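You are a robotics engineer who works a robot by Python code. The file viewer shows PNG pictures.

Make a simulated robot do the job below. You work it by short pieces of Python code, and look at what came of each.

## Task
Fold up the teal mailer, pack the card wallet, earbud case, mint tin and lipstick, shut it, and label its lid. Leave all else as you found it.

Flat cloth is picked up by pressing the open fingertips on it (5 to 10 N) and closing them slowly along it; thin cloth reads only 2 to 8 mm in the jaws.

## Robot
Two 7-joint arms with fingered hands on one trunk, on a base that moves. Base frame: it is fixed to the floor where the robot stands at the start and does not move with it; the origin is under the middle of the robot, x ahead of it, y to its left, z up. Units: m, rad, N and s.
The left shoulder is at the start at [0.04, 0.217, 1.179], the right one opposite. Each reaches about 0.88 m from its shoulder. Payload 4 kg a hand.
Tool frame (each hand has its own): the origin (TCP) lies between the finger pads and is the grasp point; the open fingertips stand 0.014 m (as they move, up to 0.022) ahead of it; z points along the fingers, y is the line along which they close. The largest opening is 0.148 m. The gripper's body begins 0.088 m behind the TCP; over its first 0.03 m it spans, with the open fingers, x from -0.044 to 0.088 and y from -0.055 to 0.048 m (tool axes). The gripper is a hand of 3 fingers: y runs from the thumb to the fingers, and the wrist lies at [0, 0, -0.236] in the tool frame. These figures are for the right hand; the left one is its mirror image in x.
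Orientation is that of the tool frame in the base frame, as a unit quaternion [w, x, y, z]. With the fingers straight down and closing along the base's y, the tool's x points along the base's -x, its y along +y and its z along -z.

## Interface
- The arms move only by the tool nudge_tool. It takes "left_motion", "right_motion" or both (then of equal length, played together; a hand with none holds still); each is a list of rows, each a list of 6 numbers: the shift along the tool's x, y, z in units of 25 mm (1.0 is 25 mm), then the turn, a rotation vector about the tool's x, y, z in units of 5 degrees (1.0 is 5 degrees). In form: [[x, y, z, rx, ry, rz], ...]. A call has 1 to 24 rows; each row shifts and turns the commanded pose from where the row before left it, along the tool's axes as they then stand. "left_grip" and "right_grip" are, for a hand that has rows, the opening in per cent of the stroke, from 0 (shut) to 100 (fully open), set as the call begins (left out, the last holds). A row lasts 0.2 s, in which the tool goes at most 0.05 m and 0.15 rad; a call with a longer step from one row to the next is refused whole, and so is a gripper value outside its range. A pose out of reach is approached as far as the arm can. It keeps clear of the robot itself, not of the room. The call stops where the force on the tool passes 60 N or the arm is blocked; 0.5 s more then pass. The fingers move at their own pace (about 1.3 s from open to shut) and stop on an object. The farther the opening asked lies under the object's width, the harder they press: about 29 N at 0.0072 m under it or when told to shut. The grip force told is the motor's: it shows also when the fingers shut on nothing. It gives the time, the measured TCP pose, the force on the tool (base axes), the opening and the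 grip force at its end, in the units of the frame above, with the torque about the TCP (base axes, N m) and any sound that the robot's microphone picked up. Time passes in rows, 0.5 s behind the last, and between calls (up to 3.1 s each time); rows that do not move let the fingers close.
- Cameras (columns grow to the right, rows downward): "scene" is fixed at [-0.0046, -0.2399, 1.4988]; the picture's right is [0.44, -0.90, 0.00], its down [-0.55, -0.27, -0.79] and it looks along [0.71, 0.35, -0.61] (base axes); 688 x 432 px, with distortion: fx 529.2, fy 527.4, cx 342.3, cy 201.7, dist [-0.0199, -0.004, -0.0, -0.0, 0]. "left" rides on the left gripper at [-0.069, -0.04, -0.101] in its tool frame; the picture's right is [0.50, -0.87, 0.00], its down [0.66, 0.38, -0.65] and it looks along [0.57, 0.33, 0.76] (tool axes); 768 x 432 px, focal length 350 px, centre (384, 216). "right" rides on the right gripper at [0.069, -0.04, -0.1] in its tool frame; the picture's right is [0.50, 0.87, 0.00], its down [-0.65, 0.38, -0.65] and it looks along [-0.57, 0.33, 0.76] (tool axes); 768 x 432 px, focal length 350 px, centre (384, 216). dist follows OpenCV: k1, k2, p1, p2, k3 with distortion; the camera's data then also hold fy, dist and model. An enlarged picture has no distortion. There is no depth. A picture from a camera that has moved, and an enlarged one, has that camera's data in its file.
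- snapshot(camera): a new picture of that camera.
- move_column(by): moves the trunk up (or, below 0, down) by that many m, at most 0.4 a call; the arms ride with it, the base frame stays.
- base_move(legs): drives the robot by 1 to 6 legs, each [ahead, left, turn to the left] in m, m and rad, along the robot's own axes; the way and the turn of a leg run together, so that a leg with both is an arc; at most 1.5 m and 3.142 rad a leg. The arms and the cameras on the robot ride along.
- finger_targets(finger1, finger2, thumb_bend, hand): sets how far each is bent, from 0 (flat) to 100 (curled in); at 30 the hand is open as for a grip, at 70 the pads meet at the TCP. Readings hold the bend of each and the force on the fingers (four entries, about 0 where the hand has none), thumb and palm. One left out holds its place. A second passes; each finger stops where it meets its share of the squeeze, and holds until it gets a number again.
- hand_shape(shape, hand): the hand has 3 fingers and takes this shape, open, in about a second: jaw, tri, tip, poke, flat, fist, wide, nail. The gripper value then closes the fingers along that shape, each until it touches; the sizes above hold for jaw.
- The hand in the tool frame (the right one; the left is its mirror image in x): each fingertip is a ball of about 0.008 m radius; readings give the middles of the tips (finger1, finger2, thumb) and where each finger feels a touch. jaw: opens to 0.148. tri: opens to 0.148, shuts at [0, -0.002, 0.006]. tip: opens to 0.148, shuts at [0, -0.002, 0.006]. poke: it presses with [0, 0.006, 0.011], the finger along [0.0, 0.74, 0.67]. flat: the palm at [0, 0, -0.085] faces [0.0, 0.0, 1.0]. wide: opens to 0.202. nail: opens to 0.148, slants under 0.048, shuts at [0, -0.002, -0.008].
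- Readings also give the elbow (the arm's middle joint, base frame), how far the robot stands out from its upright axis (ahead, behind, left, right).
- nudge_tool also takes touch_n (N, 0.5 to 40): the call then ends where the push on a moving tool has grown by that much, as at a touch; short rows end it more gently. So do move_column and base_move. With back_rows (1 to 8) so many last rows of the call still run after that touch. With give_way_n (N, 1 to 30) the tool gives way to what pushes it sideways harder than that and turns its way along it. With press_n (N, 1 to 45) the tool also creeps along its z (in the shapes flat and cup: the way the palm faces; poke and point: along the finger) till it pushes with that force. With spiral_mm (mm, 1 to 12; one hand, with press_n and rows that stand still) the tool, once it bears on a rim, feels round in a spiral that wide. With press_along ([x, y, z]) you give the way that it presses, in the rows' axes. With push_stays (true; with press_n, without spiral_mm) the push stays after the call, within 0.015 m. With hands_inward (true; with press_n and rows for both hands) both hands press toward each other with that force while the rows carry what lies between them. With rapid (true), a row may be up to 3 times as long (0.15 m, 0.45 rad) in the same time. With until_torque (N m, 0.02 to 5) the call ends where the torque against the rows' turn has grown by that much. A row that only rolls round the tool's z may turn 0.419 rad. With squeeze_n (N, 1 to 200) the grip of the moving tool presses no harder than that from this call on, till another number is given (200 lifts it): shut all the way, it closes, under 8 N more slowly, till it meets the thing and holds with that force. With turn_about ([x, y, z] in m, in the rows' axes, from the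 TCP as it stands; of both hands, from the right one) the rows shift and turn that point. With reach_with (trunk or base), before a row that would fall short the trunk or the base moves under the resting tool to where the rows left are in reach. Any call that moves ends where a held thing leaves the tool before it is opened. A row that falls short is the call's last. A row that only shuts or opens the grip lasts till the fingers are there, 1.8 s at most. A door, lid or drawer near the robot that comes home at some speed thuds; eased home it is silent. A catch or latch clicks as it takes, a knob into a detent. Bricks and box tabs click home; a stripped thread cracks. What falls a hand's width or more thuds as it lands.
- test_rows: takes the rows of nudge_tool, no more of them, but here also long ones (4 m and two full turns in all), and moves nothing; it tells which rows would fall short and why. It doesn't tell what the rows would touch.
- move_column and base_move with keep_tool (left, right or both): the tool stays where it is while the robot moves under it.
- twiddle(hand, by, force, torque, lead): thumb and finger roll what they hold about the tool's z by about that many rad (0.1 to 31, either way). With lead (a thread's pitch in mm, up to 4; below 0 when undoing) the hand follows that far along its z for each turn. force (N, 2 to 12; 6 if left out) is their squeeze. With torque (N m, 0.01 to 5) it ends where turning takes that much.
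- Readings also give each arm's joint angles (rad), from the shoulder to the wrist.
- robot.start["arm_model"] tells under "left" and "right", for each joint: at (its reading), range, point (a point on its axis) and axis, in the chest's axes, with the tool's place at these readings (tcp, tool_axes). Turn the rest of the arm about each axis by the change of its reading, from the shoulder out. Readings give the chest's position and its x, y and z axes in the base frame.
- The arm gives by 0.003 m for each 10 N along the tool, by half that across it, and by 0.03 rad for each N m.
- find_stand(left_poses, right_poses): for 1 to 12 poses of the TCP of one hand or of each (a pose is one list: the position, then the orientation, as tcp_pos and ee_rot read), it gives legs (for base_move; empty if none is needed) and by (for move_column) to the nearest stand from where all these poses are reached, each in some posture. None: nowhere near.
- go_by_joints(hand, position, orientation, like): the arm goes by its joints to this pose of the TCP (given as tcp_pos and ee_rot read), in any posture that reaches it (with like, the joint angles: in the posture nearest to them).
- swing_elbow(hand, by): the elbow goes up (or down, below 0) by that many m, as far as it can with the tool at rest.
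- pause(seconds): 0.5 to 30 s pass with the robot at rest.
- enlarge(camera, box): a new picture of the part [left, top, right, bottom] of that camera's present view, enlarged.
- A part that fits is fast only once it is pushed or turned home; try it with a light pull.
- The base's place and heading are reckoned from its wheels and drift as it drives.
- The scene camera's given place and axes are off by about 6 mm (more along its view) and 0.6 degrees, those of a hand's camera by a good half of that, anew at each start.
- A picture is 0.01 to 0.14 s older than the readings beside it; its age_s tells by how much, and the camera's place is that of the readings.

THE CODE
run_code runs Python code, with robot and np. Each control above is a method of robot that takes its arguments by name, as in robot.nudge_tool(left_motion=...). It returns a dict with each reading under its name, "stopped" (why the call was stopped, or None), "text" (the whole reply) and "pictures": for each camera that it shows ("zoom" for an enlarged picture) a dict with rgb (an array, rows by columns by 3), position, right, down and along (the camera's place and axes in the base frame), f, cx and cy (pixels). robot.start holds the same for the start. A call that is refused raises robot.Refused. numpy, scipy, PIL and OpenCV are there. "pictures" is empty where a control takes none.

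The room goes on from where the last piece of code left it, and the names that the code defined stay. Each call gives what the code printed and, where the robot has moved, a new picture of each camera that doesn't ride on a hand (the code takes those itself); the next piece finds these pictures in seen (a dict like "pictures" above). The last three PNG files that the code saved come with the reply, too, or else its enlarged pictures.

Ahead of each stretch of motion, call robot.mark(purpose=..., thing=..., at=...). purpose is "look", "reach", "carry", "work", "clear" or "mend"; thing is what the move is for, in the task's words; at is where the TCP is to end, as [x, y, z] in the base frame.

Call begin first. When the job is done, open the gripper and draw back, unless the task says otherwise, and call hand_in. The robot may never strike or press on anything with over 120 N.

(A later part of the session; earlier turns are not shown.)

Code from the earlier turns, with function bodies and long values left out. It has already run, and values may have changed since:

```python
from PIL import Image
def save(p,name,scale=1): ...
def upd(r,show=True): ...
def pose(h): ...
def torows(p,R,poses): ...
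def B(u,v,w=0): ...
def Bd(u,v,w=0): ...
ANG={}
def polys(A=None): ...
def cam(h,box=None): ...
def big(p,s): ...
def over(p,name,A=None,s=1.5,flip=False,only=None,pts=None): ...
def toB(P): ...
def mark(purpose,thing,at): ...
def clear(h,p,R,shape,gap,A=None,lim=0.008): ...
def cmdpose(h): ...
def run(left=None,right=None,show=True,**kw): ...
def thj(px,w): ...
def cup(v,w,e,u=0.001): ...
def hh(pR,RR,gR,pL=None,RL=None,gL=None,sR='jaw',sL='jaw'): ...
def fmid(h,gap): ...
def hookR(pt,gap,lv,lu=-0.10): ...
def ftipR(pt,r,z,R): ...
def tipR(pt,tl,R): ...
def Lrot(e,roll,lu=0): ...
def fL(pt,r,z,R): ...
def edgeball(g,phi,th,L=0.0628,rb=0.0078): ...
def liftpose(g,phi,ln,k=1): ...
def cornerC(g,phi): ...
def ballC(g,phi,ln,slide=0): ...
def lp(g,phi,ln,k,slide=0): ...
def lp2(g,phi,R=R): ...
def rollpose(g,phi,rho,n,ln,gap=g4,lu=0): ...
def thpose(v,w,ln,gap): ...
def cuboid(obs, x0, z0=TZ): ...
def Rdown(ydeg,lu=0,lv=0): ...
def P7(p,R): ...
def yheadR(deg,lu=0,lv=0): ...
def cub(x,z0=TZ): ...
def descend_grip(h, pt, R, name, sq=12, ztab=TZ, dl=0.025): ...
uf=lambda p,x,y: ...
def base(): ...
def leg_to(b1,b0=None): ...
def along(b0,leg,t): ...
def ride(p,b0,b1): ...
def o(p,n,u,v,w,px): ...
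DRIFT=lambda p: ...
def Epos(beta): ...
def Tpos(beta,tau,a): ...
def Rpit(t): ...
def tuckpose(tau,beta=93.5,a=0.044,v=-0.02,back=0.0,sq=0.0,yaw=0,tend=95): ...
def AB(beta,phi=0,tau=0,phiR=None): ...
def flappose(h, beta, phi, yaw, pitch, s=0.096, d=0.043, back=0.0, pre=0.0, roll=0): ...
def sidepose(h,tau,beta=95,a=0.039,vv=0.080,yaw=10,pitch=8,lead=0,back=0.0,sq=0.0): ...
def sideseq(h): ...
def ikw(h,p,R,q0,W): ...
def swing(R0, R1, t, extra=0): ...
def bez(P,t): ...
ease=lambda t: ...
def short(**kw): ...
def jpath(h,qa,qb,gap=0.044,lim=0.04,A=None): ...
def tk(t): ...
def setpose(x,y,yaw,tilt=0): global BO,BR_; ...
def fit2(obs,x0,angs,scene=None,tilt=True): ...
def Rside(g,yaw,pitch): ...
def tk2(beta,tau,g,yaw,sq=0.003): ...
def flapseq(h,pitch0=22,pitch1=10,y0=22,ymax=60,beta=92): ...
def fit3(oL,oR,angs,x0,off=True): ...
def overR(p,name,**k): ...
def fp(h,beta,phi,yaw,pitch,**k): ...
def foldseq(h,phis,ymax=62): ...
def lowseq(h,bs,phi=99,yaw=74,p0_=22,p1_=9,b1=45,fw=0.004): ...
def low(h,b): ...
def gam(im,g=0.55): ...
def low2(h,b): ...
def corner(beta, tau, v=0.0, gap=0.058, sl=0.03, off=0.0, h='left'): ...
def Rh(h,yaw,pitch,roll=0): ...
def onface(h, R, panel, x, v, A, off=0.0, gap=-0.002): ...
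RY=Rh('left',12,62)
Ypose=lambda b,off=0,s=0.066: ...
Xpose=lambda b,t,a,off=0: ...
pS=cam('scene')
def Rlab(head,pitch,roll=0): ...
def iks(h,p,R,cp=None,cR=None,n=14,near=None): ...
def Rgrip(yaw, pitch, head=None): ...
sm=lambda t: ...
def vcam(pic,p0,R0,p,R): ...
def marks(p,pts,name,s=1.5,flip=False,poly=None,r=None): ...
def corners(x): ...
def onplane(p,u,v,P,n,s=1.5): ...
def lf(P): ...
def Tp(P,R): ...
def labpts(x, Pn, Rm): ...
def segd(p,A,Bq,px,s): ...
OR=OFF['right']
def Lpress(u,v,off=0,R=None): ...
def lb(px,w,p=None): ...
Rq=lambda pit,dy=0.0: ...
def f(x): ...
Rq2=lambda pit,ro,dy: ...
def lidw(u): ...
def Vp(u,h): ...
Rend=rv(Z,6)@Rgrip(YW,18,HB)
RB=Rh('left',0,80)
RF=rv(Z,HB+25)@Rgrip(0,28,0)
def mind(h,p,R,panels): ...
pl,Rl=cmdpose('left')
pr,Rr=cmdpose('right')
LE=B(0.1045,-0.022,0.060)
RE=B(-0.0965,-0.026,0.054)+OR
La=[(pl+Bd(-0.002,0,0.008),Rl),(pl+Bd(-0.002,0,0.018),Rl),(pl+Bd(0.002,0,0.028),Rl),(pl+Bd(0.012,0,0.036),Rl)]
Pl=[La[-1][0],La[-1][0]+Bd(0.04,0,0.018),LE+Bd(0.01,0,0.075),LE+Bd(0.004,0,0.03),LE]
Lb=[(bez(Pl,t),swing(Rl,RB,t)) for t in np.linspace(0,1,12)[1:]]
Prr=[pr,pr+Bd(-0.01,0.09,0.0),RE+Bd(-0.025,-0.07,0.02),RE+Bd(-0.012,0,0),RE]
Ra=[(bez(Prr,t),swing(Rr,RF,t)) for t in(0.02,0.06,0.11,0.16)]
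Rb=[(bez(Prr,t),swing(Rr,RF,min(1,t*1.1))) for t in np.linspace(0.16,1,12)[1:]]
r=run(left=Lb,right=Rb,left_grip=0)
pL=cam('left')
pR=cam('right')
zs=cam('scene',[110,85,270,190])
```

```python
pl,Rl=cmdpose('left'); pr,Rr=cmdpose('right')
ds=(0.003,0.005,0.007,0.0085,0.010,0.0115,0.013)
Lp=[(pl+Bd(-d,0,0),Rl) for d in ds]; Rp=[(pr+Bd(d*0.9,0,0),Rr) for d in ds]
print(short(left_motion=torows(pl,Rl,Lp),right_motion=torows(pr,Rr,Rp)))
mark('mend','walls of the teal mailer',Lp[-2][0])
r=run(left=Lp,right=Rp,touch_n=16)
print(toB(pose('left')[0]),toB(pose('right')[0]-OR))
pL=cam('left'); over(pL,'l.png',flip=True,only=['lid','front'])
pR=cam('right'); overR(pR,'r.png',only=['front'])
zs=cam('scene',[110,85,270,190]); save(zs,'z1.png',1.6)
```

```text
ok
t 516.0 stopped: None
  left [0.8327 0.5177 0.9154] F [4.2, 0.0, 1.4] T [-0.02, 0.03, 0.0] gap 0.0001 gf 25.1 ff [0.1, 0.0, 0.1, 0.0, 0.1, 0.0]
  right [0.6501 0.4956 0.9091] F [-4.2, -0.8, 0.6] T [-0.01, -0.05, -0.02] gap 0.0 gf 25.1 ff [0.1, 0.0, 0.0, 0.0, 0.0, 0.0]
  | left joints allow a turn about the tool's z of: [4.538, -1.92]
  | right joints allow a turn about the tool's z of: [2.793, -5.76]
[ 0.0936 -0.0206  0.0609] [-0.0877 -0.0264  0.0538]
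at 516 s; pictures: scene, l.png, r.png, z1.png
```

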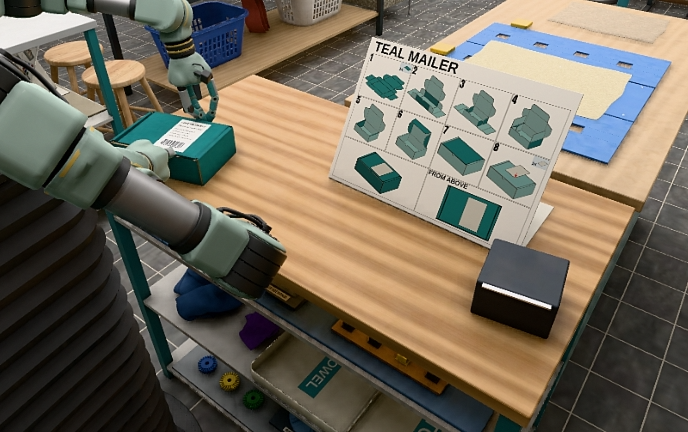

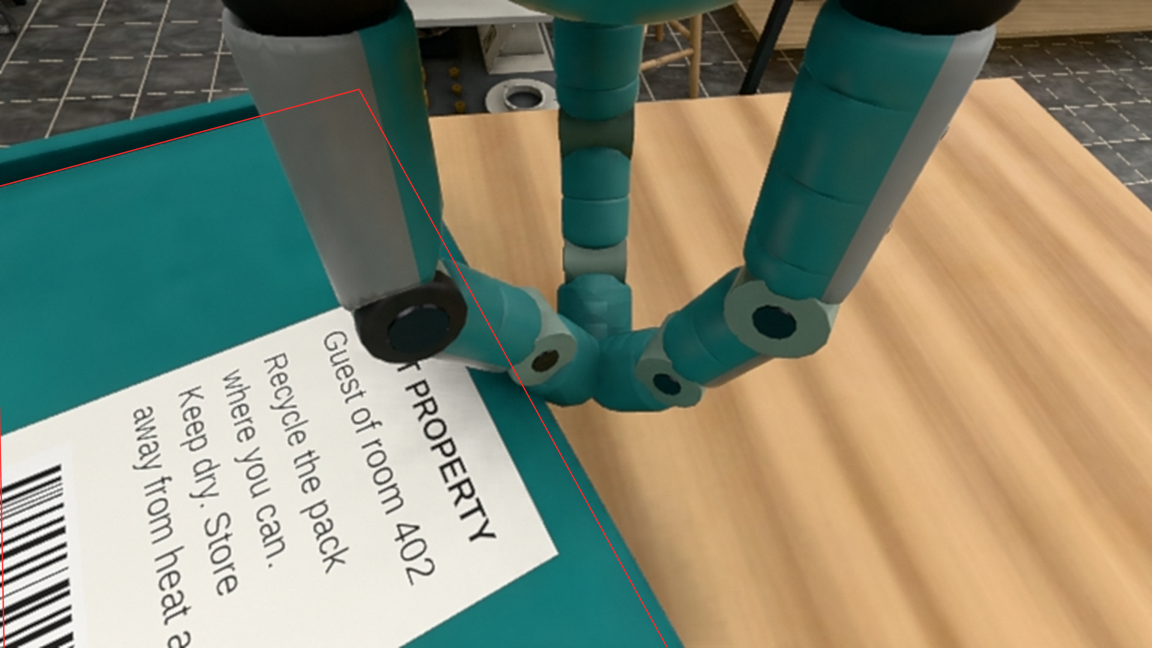

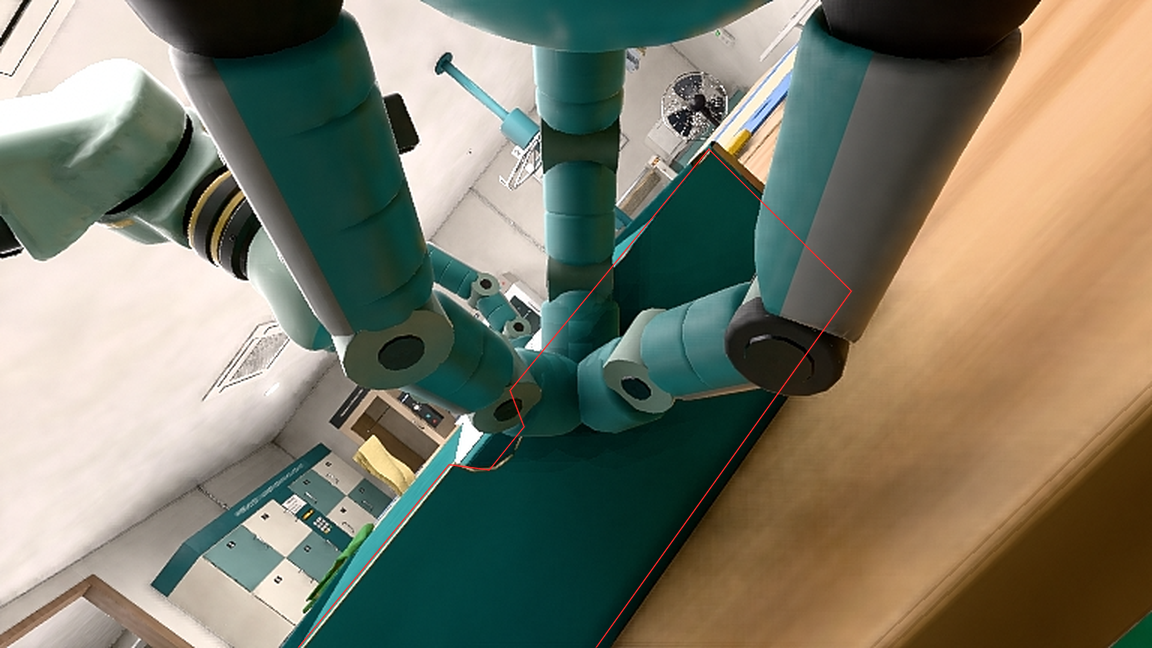

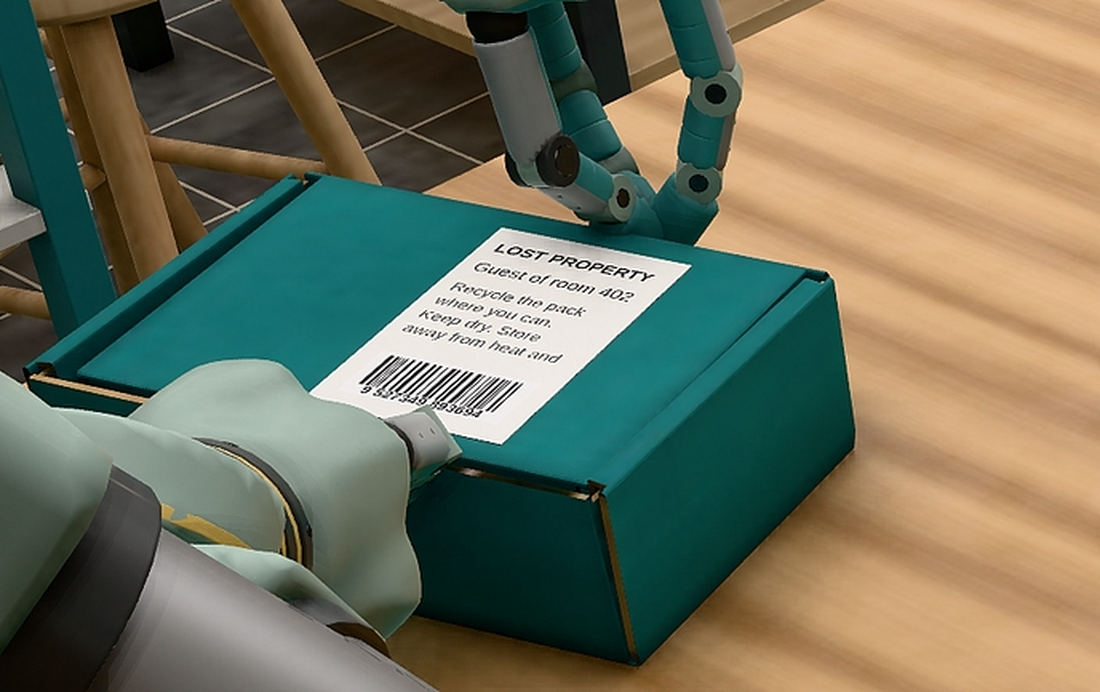

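```python
pl,Rl=cmdpose('left'); pr,Rr=cmdpose('right')
ds=(0.0015,0.003,0.0045,0.006,0.0075,0.009)
Lp=[(pl+Bd(-d,0,0),Rl) for d in ds]; Rp=[(pr+Bd(d*0.9,0,0),Rr) for d in ds]
mark('mend','walls of the teal mailer',Lp[-2][0])
r=run(left=Lp,right=Rp,touch_n=13)
print(toB(pose('left')[0]),toB(pose('right')[0]-OR))
pL=cam('left'); over(pL,'l.png',flip=True,only=['lid','front'])
zs=cam('scene',[110,85,270,190]); save(zs,'z1.png',1.6)
z4=cam('scene',[180,118,245,190]); save(z4,'z2.png',1.6)
```

```text
t 517.6 stopped: None
  left [0.8262 0.5161 0.9157] F [11.1, 1.0, 1.9] T [0.0, 0.02, -0.01] gap 0.0001 gf 24.9 ff [0.1, 0.0, 0.0, 0.0, 0.0, 0.0]
  right [0.6544 0.4957 0.9098] F [-12.9, -2.6, 2.5] T [-0.01, -0.07, -0.05] gap 0.0 gf 24.8 ff [0.1, 0.0, 0.0, 0.0, 0.2, 0.1]
  | left joints allow a turn about the tool's z of: [4.538, -1.92]
  | right joints allow a turn about the tool's z of: [2.793, -5.76]
[ 0.087  -0.0218  0.0612] [-0.0834 -0.0267  0.0545]
at 518 s; pictures: scene, l.png, z1.png, z2.png
```

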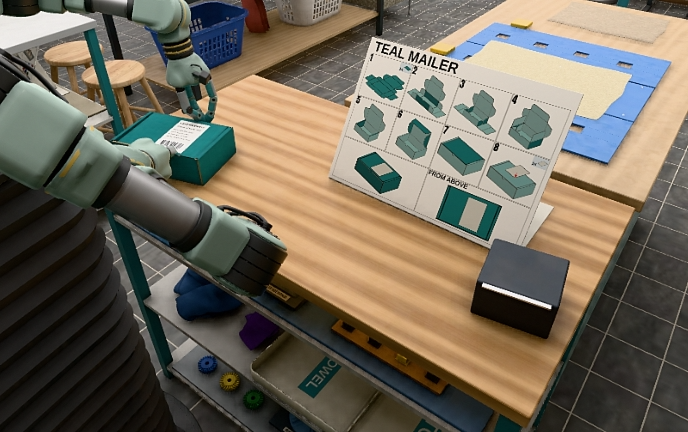

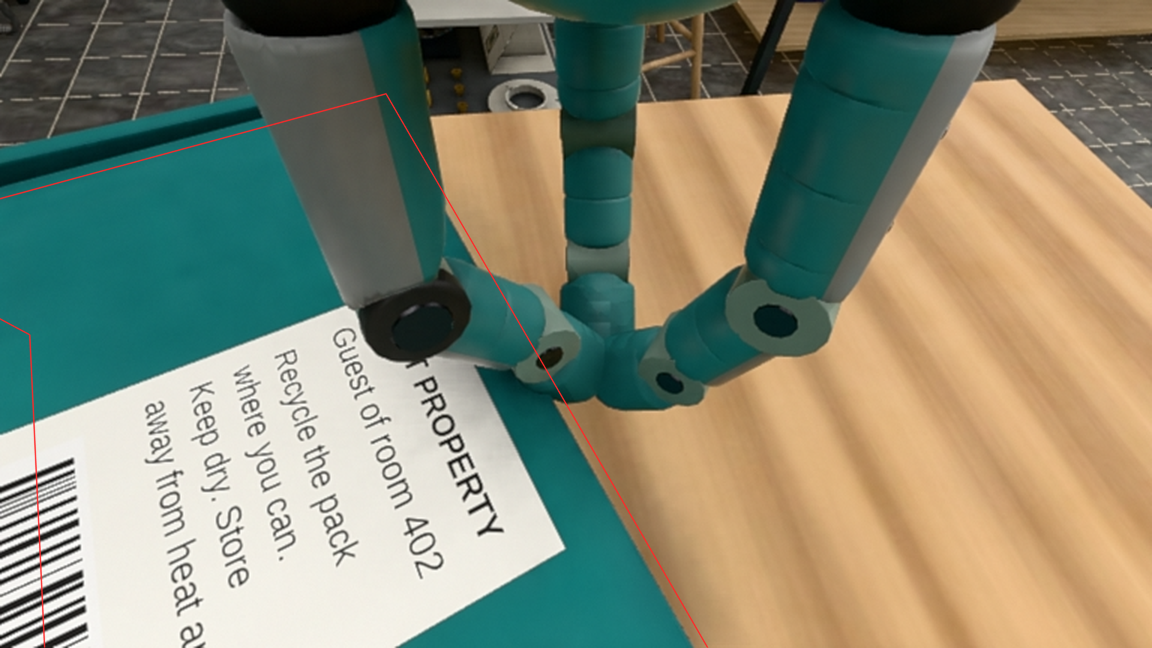

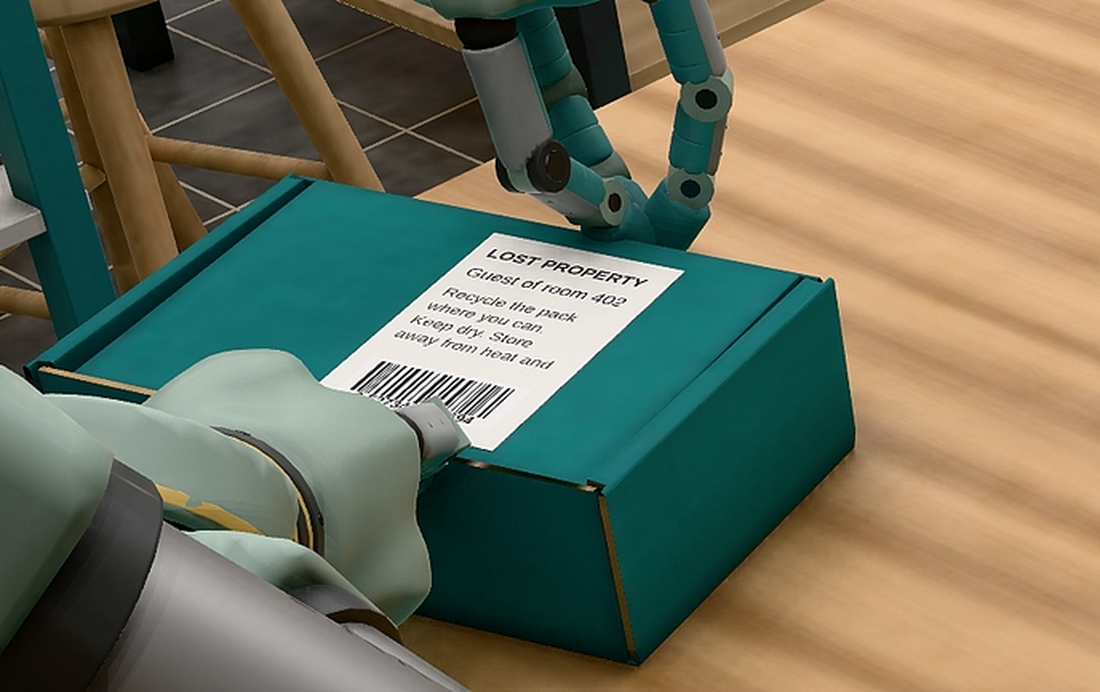

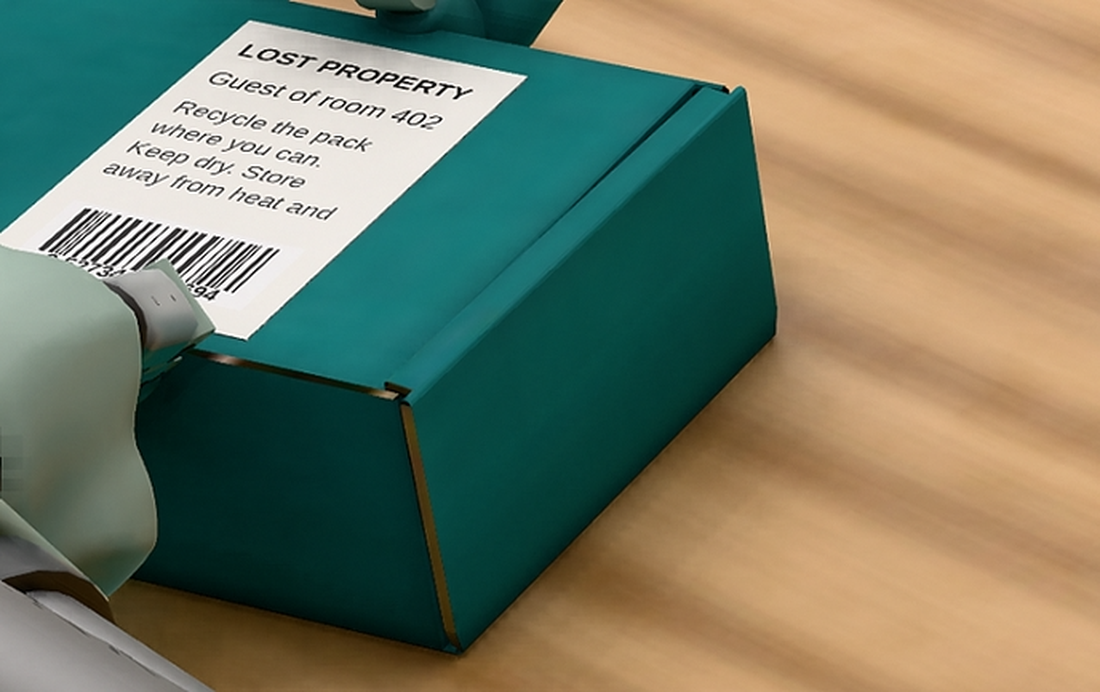

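```python
pl,Rl=cmdpose('left'); pr,Rr=cmdpose('right'); print(toB(pl),toB(pr-OR))
La=[(pl,Rl)]*8+[(pl+Bd(*o_),Rl) for o_ in((0.004,0,0),(0.010,0,0.001),(0.017,0,0.005),(0.023,0,0.016),(0.025,0.002,0.033),(0.023,0.004,0.055))]
Ra=[(pr,Rr)]*8+[(pr+Bd(*o_),Rr) for o_ in((-0.004,0,0),(-0.010,0,0.001),(-0.018,-0.004,0.004),(-0.026,-0.014,0.011),(-0.031,-0.032,0.022),(-0.033,-0.055,0.035))]
LF=B(-0.02,0.03,0.26); RFin=B(-0.085,-0.36,0.15)+OR
Pl=[La[-1][0],La[-1][0]+Bd(-0.008,0.006,0.08),LF]
Lb=[(bez(Pl,t),swing(Rl,RY,t)) for t in[sm(x) for x in np.linspace(0,1,12)[1:]]]
Prr=[Ra[-1][0],Ra[-1][0]+Bd(0,-0.1,0.05),RFin]
Rb=[(bez(Prr,t),swing(Rr,Rend,t)) for t in[sm(x) for x in np.linspace(0,1,12)[1:]]]
print(short(left_motion=torows(pl,Rl,La[8:]+Lb),right_motion=torows(pr,Rr,Ra[8:]+Rb)))
ANG.update({'front':90,'back':90,'lid':92.5,'tuck':88})
for k,((p,R),(p2,R2)) in enumerate(zip(Ra[8:]+Rb,La[8:]+Lb)):
    gR=0 if k<6 else min(0.148,0.025*(k-5)); gL=0 if k<6 else min(0.2,0.035*(k-5))
    print(toB(p-OR).round(3),toB(p2).round(3),clear('right',p-OR,R,'jaw',gR,lim=0.02),clear('left',p2,R2,'jaw',gL,lim=0.02),hh(p-OR,R,gR,p2,R2,gL))
```

```text
[ 0.0823 -0.0217  0.0594] [-0.0765 -0.0264  0.0544]
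right hand would fall short: row 9, 10 (row 9: joint 4 at its end (1 is at the shoulder); short by 0.019 m and 0.035 rad; another 
[-0.08  -0.026  0.054] [ 0.086 -0.022  0.059] ['front/f2.tip0 -8', 'lid/f2.tip0 -3', 'tuck/f2.tip0 -5'] ['back/th.tip -8', 'lid/th.tip -7'] L.th.prox0/R.f2.tip0 106
[-0.086 -0.026  0.055] [ 0.092 -0.022  0.06 ] ['front/f2.tip0 -2', 'lid/f2.tip0 3', 'tuck/f2.tip0 1'] ['back/th.tip -2', 'lid/th.tip -2'] L.th.prox0/R.f2.tip0 117
[-0.094 -0.03   0.058] [ 0.099 -0.022  0.064] ['front/f2.tip0 6', 'lid/f2.tip0 11', 'tuck/f2.tip0 9'] ['back/th.tip 5', 'lid/th.tip 5'] L.th.prox0/R.f2.tip0 132
[-0.102 -0.04   0.065] [ 0.105 -0.022  0.075] ['front/f2.tip0 15', 'lid/f2.tip0 20', 'tuck/f2.tip0 19'] ['back/th.tip 16', 'lid/th.tip 17'] L.th.prox0/R.f2.tip0 148
[-0.107 -0.058  0.076] [ 0.107 -0.02   0.092] [] [] L.th.prox0/R.f2.tip0 161
[-0.109 -0.081  0.089] [ 0.105 -0.018  0.114] [] [] L.th.prox0/R.f2.tip0 172
[-0.109 -0.093  0.095] [ 0.104 -0.017  0.123] [] [] L.th.prox0/R.f1.tip0 163
[-0.109 -0.11   0.102] [ 0.101 -0.015  0.136] [] [] L.th.mid/R.f1.tip0 158
[-0.108 -0.131  0.11 ] [ 0.096 -0.013  0.15 ] [] [] L.th.tip0/R.f1.tip0 143
[-0.107 -0.156  0.118] [ 0.088 -0.01   0.166] [] [] L.th.tip0/R.f1.tip0 127
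[-0.105 -0.186  0.126] [ 0.077 -0.005  0.182] [] [] L.th.tip0/R.f1.tip0 121
[-0.102 -0.217  0.133] [0.063 0.    0.199] [] [] L.th.tip0/R.f1.tip0 132
[-0.099 -0.25   0.139] [0.046 0.006 0.215] [] [] L.th.tip0/R.f1.tip0 165
[-0.095 -0.283  0.143] [0.028 0.013 0.229] [] [] L.th.tip0/R.f1.tip0 203
[-0.091 -0.313  0.146] [0.01  0.019 0.242] [] [] L.th.tip0/R.f1.tip 242
[-0.088 -0.34   0.149] [-0.007  0.025  0.252] [] [] L.f1.tip0/R.f1.tip0 271
[-0.085 -0.36   0.15 ] [-0.02  0.03  0.26] [] [] L.f1.tip0/R.f1.tip0 289
at 518 s; pictures: scene
```

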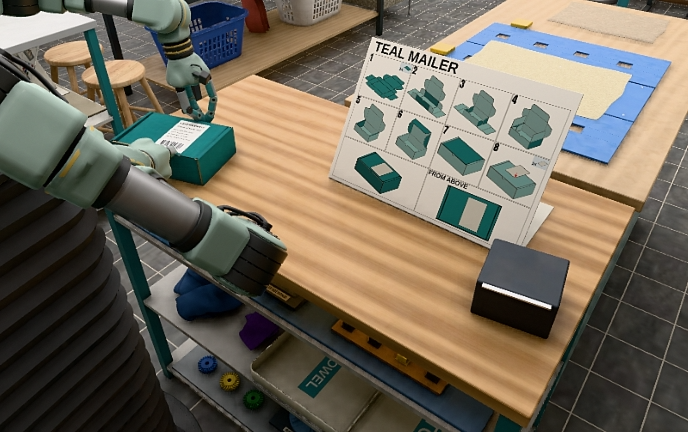

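```python
Ra=[(pr,Rr)]*8+[(pr+Bd(*o_),swing(Rr,Rend,s_)) for o_,s_ in(((-0.004,0,0),0),((-0.010,0,0.001),0),((-0.018,-0.004,0.003),0.02),((-0.024,-0.014,0.008),0.07),((-0.027,-0.032,0.016),0.16),((-0.027,-0.055,0.025),0.28))]
RFin=B(-0.06,-0.35,0.13)+OR
Prr=[Ra[-1][0],Ra[-1][0]+Bd(0.006,-0.1,0.035),RFin]
Rb=[(bez(Prr,t),swing(Rr,Rend,min(1,0.28+1.5*t))) for t in[sm(x) for x in np.linspace(0,1,12)[1:]]]
tt=short(left_motion=torows(pl,Rl,La[8:]+Lb),right_motion=torows(pr,Rr,Ra[8:]+Rb)); print(tt)
for k,(p,R) in enumerate(Ra[8:]+Rb):
    gR=0 if k<6 else min(0.148,0.025*(k-5)); c=clear('right',p-OR,R,'jaw',gR,lim=0.02)
    if k>2 and c: print(k,c)
print(RFin)
assert tt=='ok'
mark('clear','teal mailer',LF)
r=run(left=La,right=Ra)
assert r['stopped'] is None
r=run(left=Lb,right=Rb,left_grip=100,right_grip=100)
pL=cam('left'); over(pL,'l.png',flip=True,only=[])
zs=cam('scene',[105,90,255,195]); save(zs,'z1.png',1.6)
```

```text
ok
3 ['front/f2.tip0 12', 'lid/f2.tip0 17', 'tuck/f2.tip0 16']
4 ['front/f2.tip0 17']
[0.7009 0.1749 0.9853]
t 520.9 stopped: None
  left [0.8445 0.5214 0.97  ] F [1.5, -0.2, -0.6] T [-0.03, 0.03, -0.04] gap 0.0001 gf 25.4 ff [0.1, 0.0, 0.0, 0.1, 0.0, 0.0]
  right [0.6371 0.4398 0.9342] F [-0.1, 0.2, -0.4] T [0.01, 0.03, 0.0] gap 0.0 gf 25.3 ff [0.0, 0.1, 0.0, 0.0, 0.0, 0.1]
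  | left joints allow a turn about the tool's z of: [4.712, -1.92]
  | right joints allow a turn about the tool's z of: [2.793, -5.76]
t 523.7 stopped: None
  left [0.7159 0.5593 1.1149] F [0.0, -0.2, -0.4] T [-0.03, -0.03, -0.01] gap 0.2013 gf 0.0 ff [0.1, 0.0, 0.0, 0.1, 0.1, 0.1]
  right [0.7006 0.1746 0.9846] F [-0.9, 0.6, 0.4] T [-0.02, 0.03, -0.02] gap 0.1471 gf 0.0 ff [0.0, 0.0, 0.0, 0.1, 0.1, 0.0]
  | left joints allow a turn about the tool's z of: [5.76, -1.745]
  | right joints allow a turn about the tool's z of: [3.142, -5.411]
at 524 s; pictures: scene, l.png, z1.png
```

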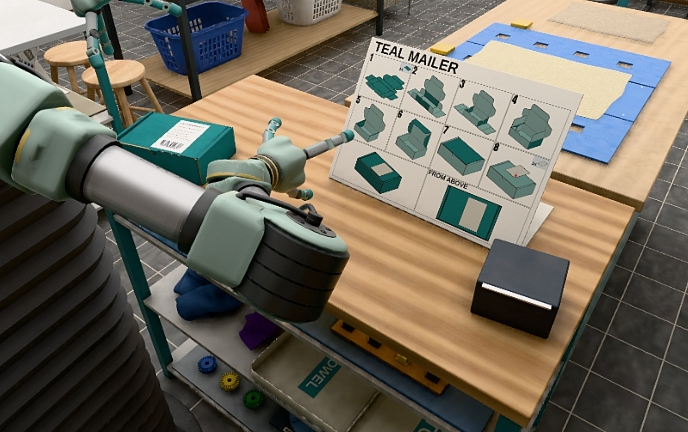

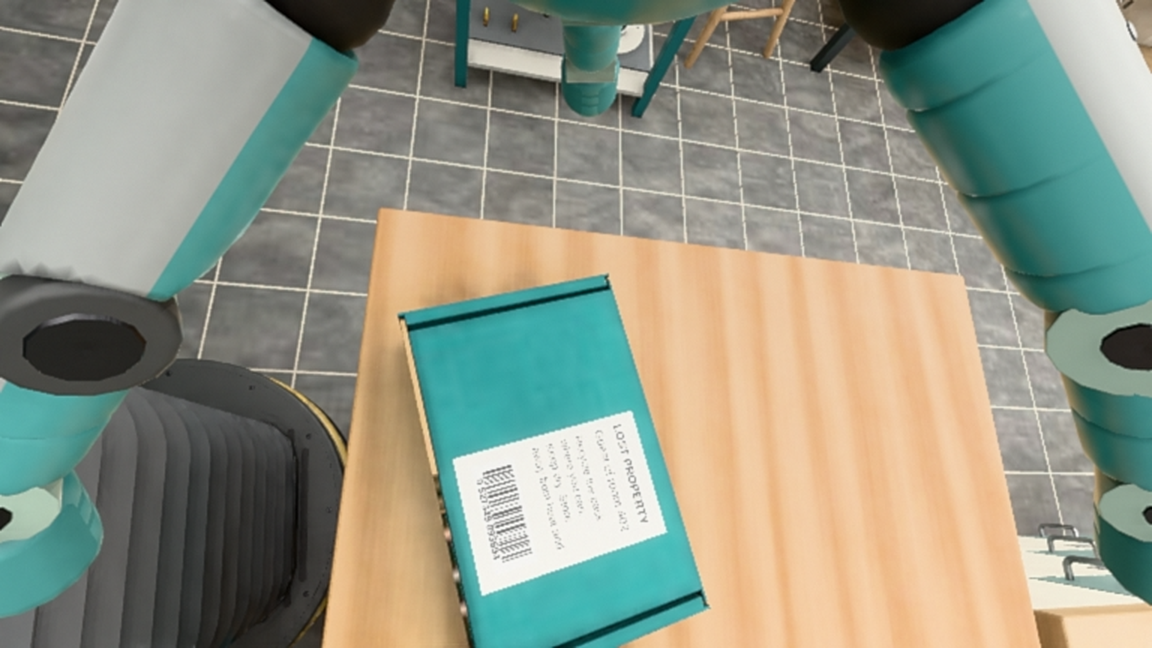

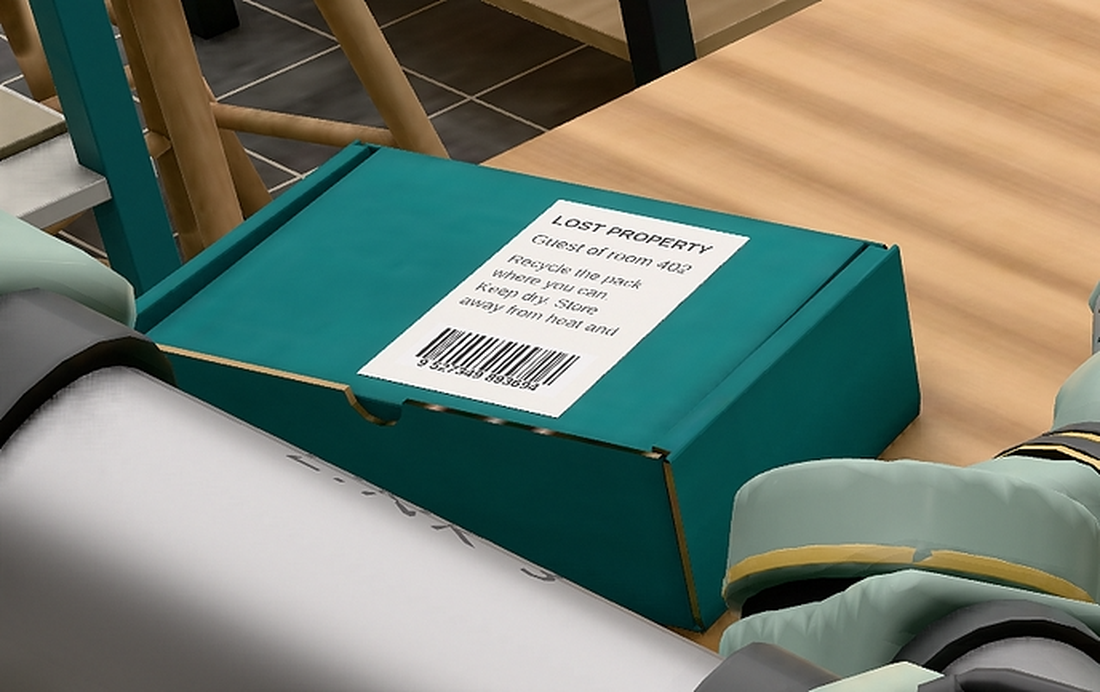

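```python
r=upd(robot.pause(seconds=4))
zl=cam('left',[270,0,530,260]); im=big(zl,1.6)[::-1,::-1]; Image.fromarray(np.ascontiguousarray(im)).save('l.png')
src=np.array([[409,328],[608,283],[703,592],[548,647]],'float32')
print('label',[lb(px,w) .tolist() for px,w in(((632,410),0.065),((666,532),0.065),((481,595),0.061),((453,459),0.061))])
print('box',[lb(px,0.066).tolist() for px in((399,314),(608,274),(709,606))], 'lid',[lb(px,w).tolist() for px,w in(((410,330),0.061),((609,289),0.066),((703,590),0.066))])
pE=cam('scene'); a=np.asarray(pS['rgb']).astype(float); b=np.asarray(pE['rgb']).astype(float)
Image.fromarray(np.clip(np.abs(a-b)*3,0,255).astype('uint8')).resize((1032,648)).save('d.png')
zs=cam('scene',[105,90,255,195]); save(zs,'z1.png',1.6)
```

```text
t 527.7 stopped: None
  left [0.7161 0.5598 1.1146] F [0.2, 0.8, 0.2] T [-0.03, 0.01, 0.0] gap 0.2013 gf 0.1 ff [0.1, 0.1, 0.0, 0.0, 0.0, 0.1]
  right [0.7004 0.1742 0.9851] F [-0.2, -0.5, 0.5] T [0.02, -0.02, -0.01] gap 0.1471 gf 0.1 ff [0.1, 0.1, 0.0, 0.0, 0.1, 0.0]
label [[0.059, 0.019, 0.065], [0.0574, -0.0564, 0.065], [-0.0557, -0.0555, 0.061], [-0.0546, 0.0194, 0.061]]
box [[-0.0672, 0.1105, 0.066], [0.0702, 0.1107, 0.066], [0.0697, -0.1029, 0.066]] lid [[-0.063, 0.1007, 0.061], [0.0677, 0.1002, 0.066], [0.069, -0.0936, 0.066]]
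at 528 s; pictures: scene, l.png, d.png, z1.png
```

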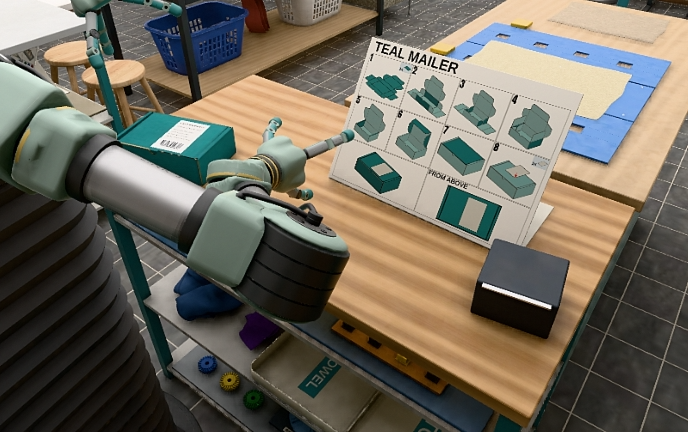

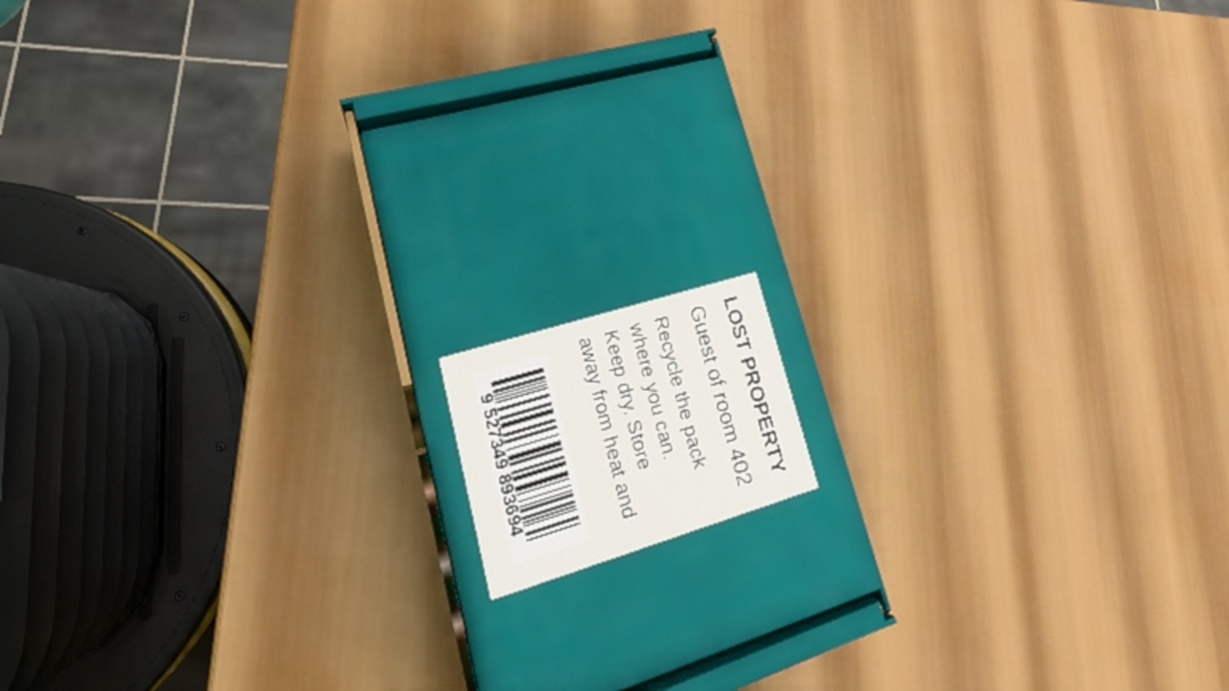

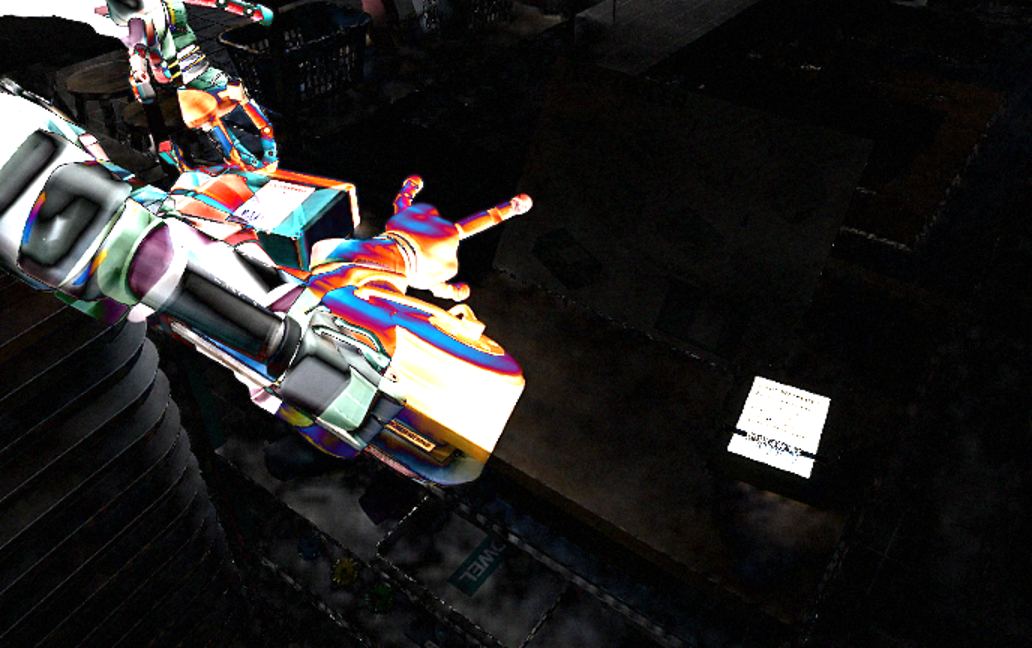

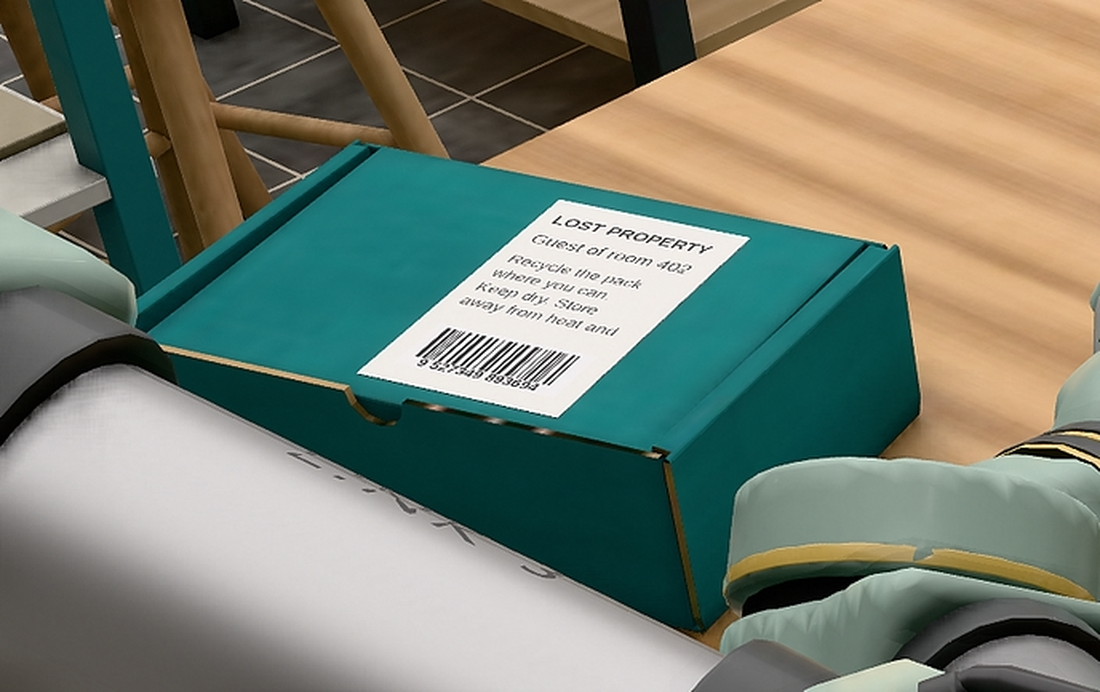

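Request:
hand_in()

```text
Handed in.
```

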